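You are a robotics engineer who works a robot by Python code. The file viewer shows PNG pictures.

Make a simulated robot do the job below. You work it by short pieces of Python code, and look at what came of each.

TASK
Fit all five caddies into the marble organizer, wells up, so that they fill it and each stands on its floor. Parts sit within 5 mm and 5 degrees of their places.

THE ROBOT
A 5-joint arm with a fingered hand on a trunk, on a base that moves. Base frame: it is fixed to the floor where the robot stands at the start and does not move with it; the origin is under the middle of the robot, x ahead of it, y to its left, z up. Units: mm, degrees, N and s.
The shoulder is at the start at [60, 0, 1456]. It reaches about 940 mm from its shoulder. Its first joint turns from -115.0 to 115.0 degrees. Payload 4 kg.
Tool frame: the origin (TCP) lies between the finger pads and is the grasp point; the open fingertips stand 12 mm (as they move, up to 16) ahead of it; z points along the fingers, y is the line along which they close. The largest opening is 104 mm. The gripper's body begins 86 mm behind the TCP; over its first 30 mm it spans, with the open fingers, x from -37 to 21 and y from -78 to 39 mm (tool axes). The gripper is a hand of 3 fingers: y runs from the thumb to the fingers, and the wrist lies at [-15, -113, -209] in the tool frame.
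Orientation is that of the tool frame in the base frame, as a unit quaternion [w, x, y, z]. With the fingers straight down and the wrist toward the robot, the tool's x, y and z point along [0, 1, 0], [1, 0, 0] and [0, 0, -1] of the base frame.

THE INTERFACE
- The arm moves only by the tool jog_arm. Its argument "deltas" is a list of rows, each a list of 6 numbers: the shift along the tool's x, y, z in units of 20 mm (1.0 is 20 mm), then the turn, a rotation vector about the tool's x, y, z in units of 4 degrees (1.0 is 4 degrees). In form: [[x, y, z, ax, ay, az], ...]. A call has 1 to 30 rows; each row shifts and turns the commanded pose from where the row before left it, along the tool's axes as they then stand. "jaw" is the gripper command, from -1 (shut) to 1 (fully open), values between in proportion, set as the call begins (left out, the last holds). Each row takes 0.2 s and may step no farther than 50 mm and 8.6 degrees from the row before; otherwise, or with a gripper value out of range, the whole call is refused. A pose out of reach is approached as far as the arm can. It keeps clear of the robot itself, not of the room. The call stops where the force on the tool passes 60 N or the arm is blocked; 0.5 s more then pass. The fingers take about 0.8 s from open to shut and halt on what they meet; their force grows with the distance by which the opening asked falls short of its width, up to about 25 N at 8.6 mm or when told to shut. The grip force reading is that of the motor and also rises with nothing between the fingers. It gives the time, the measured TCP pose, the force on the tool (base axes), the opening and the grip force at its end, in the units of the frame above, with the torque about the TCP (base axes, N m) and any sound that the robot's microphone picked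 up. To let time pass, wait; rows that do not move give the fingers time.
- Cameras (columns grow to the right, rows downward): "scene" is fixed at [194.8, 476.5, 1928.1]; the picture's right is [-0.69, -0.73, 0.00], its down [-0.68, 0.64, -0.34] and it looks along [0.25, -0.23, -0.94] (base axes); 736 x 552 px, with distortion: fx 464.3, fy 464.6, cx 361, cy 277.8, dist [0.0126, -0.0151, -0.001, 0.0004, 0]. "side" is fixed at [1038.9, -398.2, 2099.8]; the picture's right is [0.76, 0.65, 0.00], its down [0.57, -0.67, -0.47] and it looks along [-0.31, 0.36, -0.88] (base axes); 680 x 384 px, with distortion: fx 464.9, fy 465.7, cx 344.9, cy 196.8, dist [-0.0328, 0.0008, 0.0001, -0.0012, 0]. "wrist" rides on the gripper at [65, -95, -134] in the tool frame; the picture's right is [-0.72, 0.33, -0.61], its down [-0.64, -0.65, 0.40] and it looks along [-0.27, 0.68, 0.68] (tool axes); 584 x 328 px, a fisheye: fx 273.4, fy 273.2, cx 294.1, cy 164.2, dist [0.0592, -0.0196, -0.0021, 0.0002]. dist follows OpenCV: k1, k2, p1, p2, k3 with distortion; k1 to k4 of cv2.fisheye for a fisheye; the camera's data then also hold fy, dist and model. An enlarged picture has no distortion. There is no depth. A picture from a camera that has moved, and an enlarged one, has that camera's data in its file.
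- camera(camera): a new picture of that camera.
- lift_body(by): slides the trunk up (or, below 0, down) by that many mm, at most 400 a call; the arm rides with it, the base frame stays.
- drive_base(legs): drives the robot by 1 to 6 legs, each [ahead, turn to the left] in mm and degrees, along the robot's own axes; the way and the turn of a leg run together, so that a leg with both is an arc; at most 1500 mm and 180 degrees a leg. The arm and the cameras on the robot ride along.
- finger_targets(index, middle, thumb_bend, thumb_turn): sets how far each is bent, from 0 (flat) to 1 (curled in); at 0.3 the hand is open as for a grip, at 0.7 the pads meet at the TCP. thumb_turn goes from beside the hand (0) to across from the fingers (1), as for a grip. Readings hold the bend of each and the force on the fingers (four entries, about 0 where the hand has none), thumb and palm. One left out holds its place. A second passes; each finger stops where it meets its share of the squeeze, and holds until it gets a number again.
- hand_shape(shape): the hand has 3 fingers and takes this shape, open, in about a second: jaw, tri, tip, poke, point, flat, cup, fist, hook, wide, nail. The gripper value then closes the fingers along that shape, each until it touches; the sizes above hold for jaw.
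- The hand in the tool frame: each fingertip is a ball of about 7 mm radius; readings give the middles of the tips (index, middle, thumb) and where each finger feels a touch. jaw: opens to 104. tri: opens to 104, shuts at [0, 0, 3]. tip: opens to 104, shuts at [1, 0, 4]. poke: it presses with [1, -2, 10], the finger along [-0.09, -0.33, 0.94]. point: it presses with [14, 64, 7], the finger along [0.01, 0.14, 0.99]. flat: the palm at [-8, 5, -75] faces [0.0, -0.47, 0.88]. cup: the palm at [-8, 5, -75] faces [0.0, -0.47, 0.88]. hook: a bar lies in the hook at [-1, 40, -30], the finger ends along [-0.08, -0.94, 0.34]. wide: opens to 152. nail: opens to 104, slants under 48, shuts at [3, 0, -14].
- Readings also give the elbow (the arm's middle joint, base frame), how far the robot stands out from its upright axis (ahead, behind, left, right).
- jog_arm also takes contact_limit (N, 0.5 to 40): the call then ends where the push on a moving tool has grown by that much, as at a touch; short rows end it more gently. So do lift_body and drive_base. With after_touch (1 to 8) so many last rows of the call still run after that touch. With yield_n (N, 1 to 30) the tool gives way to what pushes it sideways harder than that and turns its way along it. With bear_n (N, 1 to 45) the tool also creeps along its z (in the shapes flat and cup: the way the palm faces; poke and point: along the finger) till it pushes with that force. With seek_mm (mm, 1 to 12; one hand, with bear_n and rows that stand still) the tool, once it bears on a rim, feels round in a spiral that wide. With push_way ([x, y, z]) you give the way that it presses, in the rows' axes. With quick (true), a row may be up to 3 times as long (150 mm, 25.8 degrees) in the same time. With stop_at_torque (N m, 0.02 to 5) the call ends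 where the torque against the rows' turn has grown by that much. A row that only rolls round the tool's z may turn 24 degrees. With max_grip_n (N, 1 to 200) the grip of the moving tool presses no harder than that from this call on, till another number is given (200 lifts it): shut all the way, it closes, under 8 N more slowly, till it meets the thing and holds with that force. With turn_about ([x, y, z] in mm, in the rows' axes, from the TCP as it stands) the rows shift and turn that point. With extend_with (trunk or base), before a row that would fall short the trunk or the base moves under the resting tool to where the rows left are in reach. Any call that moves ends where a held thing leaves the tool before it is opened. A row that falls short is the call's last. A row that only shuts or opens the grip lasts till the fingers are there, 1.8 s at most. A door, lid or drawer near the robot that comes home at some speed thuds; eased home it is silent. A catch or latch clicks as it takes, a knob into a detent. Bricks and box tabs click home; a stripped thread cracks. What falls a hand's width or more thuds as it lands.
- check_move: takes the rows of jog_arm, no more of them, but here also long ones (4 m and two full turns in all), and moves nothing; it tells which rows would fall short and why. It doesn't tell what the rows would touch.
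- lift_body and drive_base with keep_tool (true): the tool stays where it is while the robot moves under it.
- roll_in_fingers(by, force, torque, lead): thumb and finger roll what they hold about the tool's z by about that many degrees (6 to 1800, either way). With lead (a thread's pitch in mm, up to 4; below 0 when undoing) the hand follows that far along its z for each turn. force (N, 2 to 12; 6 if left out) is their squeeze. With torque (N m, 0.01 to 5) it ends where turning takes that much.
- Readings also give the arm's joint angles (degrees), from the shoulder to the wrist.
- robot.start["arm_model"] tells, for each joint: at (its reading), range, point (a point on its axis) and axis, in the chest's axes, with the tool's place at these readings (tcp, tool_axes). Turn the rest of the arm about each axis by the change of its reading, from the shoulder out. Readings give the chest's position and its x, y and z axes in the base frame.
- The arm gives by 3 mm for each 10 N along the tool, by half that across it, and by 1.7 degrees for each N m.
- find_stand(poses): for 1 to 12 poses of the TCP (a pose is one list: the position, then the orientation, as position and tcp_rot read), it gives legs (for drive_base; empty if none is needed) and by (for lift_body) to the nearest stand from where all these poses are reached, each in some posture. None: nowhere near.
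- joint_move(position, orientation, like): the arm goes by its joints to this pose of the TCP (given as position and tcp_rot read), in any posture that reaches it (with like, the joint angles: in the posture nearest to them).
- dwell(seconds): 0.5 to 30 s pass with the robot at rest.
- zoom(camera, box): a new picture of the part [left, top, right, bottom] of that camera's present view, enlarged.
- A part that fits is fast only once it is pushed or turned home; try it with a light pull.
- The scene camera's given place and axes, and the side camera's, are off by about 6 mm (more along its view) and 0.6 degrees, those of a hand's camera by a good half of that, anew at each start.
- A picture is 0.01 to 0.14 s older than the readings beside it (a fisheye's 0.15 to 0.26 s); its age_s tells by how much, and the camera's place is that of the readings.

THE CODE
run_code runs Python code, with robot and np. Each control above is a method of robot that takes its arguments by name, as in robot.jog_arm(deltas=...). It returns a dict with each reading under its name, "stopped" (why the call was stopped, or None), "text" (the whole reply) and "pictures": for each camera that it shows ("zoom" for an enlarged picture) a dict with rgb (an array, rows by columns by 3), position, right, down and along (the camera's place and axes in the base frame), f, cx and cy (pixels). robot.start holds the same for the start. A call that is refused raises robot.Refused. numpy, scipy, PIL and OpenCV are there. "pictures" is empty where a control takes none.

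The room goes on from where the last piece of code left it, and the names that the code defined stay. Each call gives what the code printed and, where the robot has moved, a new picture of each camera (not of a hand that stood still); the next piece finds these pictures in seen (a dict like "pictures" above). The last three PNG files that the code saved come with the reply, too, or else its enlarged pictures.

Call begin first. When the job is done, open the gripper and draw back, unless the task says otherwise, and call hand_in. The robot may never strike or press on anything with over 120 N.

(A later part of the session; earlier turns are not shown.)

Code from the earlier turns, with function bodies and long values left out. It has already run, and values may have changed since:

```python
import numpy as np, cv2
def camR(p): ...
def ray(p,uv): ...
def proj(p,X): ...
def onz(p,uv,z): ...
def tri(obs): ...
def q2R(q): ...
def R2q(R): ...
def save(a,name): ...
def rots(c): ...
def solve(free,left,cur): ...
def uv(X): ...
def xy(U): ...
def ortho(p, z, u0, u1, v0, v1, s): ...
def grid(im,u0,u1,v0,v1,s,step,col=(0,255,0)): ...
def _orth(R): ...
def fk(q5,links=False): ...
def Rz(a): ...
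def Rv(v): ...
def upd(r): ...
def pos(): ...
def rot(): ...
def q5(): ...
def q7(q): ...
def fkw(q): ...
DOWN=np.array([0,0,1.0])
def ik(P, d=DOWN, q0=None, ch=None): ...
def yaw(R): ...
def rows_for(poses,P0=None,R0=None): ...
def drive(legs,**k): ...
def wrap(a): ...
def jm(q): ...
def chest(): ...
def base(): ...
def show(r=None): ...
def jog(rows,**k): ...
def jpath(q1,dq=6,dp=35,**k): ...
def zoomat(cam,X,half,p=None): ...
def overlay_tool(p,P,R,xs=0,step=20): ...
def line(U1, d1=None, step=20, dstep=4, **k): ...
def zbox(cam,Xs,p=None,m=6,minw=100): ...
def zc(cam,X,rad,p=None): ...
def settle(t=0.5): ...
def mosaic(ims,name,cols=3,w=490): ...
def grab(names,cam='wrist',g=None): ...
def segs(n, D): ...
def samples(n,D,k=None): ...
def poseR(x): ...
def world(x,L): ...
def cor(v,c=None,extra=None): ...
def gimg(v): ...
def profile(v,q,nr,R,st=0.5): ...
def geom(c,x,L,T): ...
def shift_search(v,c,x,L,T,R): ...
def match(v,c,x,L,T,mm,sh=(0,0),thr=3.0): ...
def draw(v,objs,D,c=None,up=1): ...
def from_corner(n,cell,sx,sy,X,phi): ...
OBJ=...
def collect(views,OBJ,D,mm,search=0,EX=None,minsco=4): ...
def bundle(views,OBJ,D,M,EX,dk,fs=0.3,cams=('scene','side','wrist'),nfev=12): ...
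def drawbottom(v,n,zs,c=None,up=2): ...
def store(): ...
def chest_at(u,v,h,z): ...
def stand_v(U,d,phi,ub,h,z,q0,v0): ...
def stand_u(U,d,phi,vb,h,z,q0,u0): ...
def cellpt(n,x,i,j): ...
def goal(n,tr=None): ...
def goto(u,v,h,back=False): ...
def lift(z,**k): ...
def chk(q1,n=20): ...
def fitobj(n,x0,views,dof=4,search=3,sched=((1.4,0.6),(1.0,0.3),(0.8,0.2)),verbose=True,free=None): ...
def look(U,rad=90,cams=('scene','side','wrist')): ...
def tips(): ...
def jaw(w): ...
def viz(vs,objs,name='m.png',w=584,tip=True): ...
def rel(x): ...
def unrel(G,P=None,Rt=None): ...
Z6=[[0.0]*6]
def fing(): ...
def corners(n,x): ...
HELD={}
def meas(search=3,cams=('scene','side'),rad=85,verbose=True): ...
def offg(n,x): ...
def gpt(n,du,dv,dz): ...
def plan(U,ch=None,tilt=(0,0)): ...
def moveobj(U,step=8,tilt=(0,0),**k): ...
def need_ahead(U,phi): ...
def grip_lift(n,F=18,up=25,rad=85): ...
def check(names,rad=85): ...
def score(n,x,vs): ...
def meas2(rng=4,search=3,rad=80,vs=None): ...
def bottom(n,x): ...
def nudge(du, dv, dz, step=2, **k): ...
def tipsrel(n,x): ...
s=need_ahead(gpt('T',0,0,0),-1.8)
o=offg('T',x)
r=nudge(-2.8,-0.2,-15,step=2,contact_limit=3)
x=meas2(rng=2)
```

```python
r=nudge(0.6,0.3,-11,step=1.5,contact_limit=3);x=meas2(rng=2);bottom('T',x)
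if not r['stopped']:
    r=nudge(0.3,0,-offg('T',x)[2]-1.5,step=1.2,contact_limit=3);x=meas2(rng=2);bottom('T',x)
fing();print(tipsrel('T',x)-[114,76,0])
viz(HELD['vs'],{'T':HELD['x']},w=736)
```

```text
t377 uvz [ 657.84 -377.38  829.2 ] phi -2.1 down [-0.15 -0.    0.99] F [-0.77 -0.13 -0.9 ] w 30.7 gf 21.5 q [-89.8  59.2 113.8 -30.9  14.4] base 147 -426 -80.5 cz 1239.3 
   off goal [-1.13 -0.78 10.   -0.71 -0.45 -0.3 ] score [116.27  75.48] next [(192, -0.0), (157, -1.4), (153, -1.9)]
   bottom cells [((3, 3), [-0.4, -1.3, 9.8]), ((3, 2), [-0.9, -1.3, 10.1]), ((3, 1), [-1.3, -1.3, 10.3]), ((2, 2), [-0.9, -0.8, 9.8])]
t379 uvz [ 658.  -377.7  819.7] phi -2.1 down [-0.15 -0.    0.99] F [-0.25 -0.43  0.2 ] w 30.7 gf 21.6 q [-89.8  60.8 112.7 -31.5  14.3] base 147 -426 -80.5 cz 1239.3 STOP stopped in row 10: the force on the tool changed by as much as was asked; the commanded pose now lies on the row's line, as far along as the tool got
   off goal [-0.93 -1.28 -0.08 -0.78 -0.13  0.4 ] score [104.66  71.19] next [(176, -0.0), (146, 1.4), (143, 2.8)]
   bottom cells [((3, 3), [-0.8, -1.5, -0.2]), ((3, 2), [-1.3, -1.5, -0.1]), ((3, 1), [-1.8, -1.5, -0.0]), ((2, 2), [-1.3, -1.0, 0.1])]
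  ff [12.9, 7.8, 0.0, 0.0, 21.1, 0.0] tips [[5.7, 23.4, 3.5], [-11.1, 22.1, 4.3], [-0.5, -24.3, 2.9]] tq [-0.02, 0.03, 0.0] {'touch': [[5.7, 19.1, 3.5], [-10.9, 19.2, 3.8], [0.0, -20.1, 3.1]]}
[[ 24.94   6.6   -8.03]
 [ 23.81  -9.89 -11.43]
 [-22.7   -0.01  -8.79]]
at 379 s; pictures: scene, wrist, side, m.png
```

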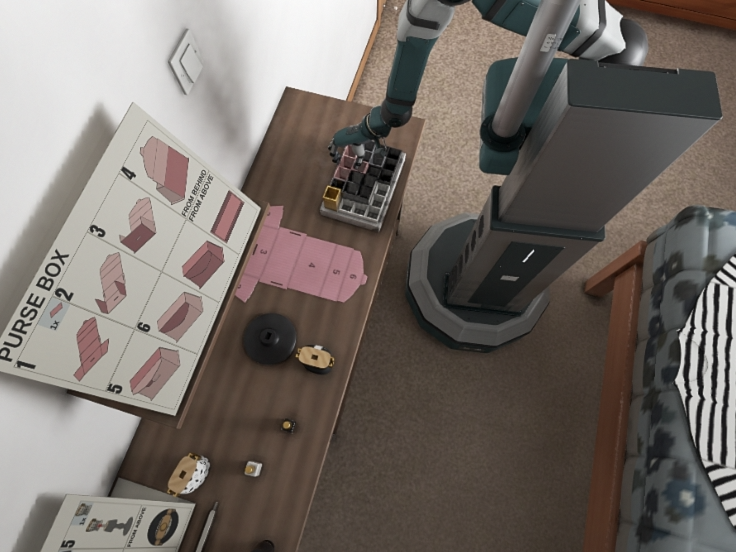

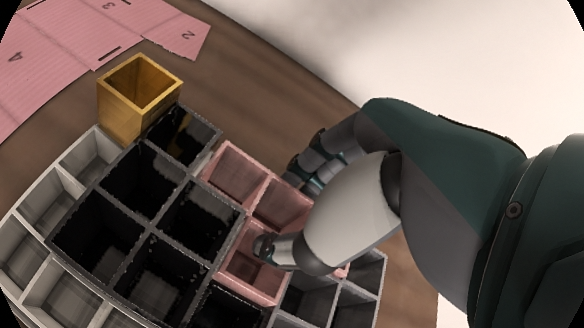

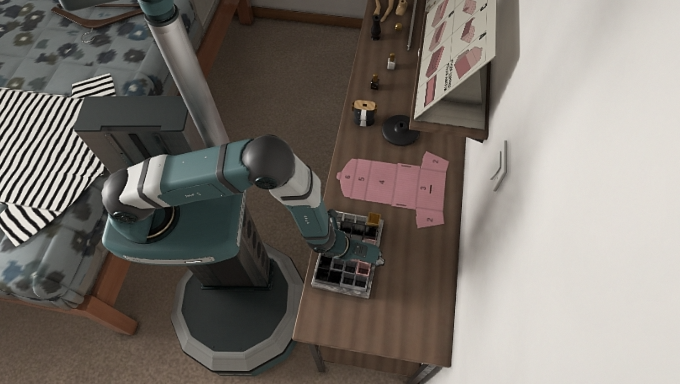

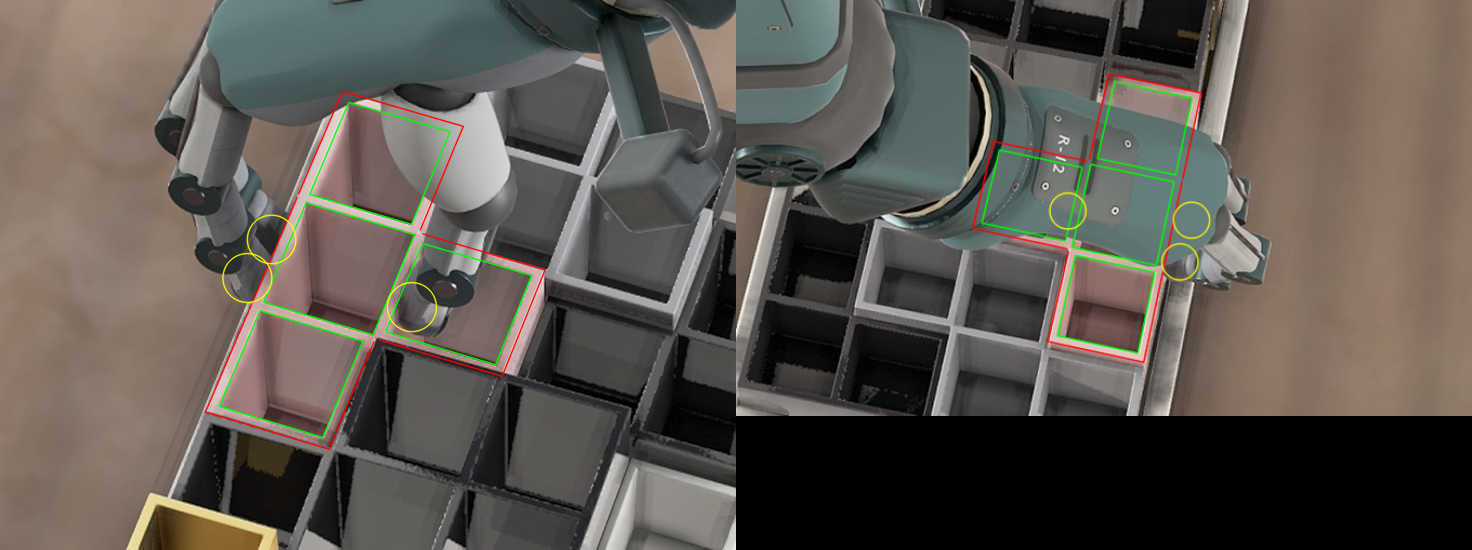

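```python
jog(Z6*4,jaw=jaw(48));fing()
r=nudge(0,0,35,step=4,contact_limit=3);fing()
if not r['stopped']:
    line([660,-385,960],DOWN,step=15)
    line([560,-720,1000],DOWN,step=25,jaw=1)
    line([330,-930,1000],DOWN,step=25)
    settle(2.0)
    OBJ['T']=x;check(['V','P','U','S','T'])
    vt=look(OBJ['tray']+[0,0,20,0],150,cams=('scene','side'));fitobj('G',OBJ['G'],vt,free=[0,1,3]);print('G before',OBJ['G'])
    save(np.vstack([cv2.resize(v['rgb'],None,fx=1100/v['rgb'].shape[1],fy=1100/v['rgb'].shape[1],interpolation=cv2.INTER_CUBIC) for v in vt]),'final.png')
```

```text
t381 uvz [ 658.09 -377.75  819.5 ] phi -2.1 down [-0.15 -0.    0.99] F [ 0.05 -0.72  0.  ] w 48.9 gf 0.1 q [-89.8  60.8 112.7 -31.5  14.3] base 147 -426 -80.5 cz 1239.3 
  ff [0.1, 0.0, 0.0, 0.0, 0.0, 0.0] tips [[6.6, 30.4, 3.9], [-10.7, 32.2, 4.2], [-0.1, -33.4, 2.7]] tq [0.0, 0.02, -0.01] {}
t383 uvz [ 658.1  -378.34  854.  ] phi -2.1 down [-0.15 -0.    0.99] F [-0.21  0.24 -0.5 ] w 48.9 gf 0.1 q [-89.8  55.  116.1 -29.2  14.3] base 147 -426 -80.5 cz 1239.3 
  ff [0.0, 0.0, 0.1, 0.0, 0.0, 0.1] tips [[6.6, 30.4, 3.9], [-10.7, 32.2, 4.2], [-0.1, -33.4, 2.7]] tq [0.0, 0.01, -0.03] {}
t385 uvz [ 660.03 -384.99  961.  ] phi 9.6 down [0.   0.01 1.  ] F [-0.39 -0.47  1.2 ] w 48.9 gf 0.1 q [-90.   37.3 121.1 -15.3  -0.1] base 147 -426 -80.5 cz 1239.3 
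t388 uvz [ 559.65 -716.86  998.7 ] phi -31.9 down [-0.   -0.01  1.  ] F [0.58 0.01 0.3 ] w 95.3 gf 0.0 q [-48.6  27.3 131.4 -16.    0.2] base 147 -426 -80.5 cz 1239.3 
t392 uvz [ 329.84 -932.1   999.1 ] phi -70.6 down [-0.  0.  1.] F [-0.08  0.86 -0.6 ] w 95.3 gf 0.1 q [ -9.9  28.5 128.6 -13.7   0.1] base 147 -426 -80.5 cz 1239.3 
 fit V [ 568.11 -281.24  807.57   -1.74    0.02   -0.03] [('scene', 177, 0.12), ('side', 156, 0.12)] of 224
    V off goal [-1.05  1.2   0.07  0.05  0.02 -0.03]
 fit P [ 612.2  -313.82  831.39   -1.31   -0.07   -0.05] [('scene', 161, 0.11), ('side', 169, 0.12)] of 210
    P off goal [-1.57  0.42 -0.11  0.48 -0.07 -0.05]
 fit U [ 556.49 -412.49  813.37   -1.76   -0.12    0.39] [('scene', 187, 0.12), ('side', 195, 0.16)] of 224
    U off goal [-0.97 -1.15 -0.13  0.02 -0.12  0.39]
 fit S [ 616.17 -433.34  819.33   -1.86   -0.23    0.26] [('scene', 159, 0.11), ('side', 165, 0.06)] of 182
    S off goal [-1.47 -1.12 -0.17 -0.08 -0.23  0.26]
 fit T [ 646.71 -377.25  825.29   -2.41   -0.09    0.04] [('scene', 157, 0.08), ('side', 157, 0.05)] of 182
    T off goal [-1.2  -1.11 -0.21 -0.62 -0.09  0.04]
 fit G [ 661.   -262.44  846.43   -1.81    0.      0.  ] [('scene', 56, 0.04), ('side', 52, 0.17)] of 56
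G before [ 661.05 -262.38  846.43   -1.72]
at 402 s; pictures: scene, wrist, side, m.png, final.png
```

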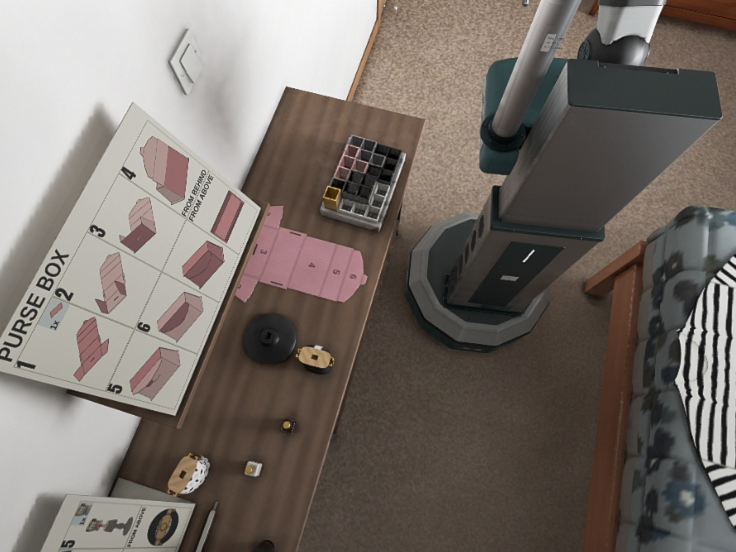

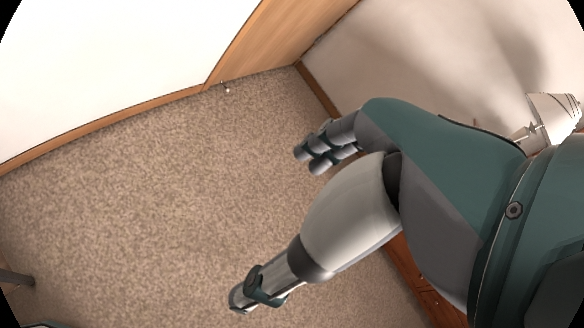

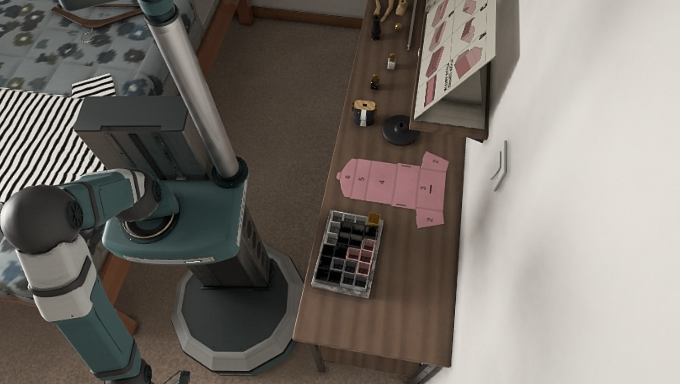

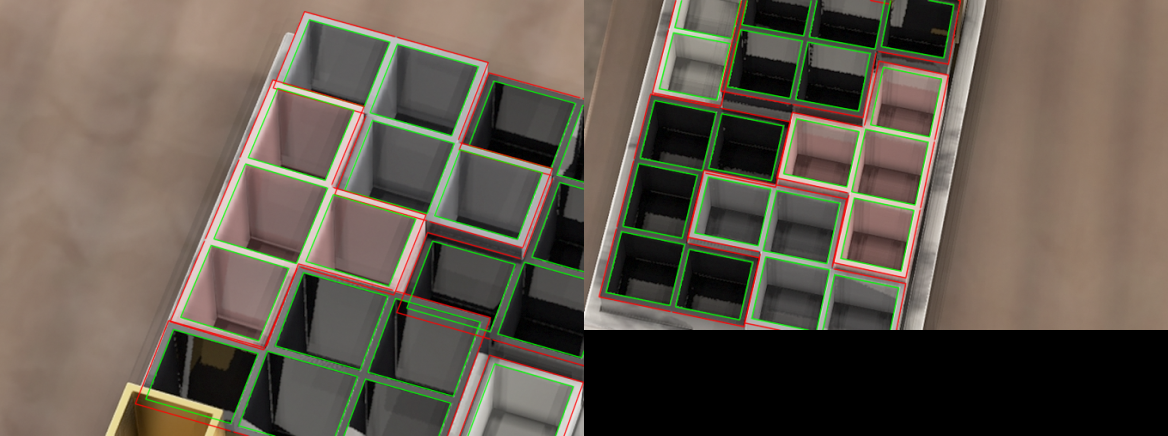

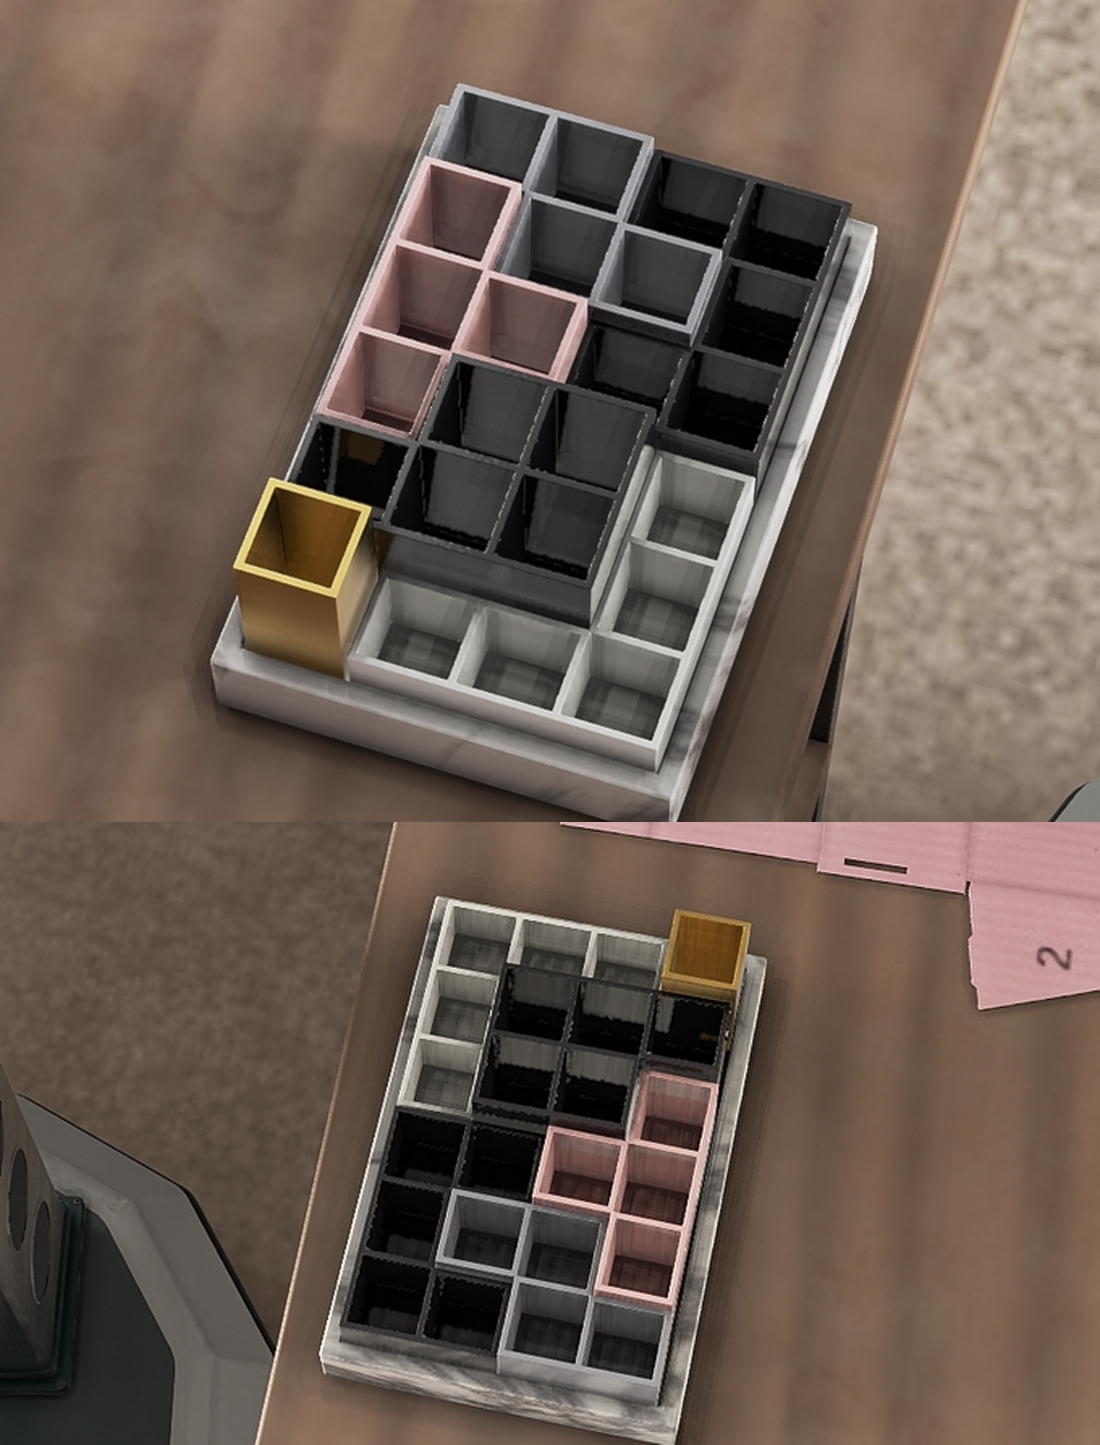

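Request:
hand_in()

```text
Handed in.
```

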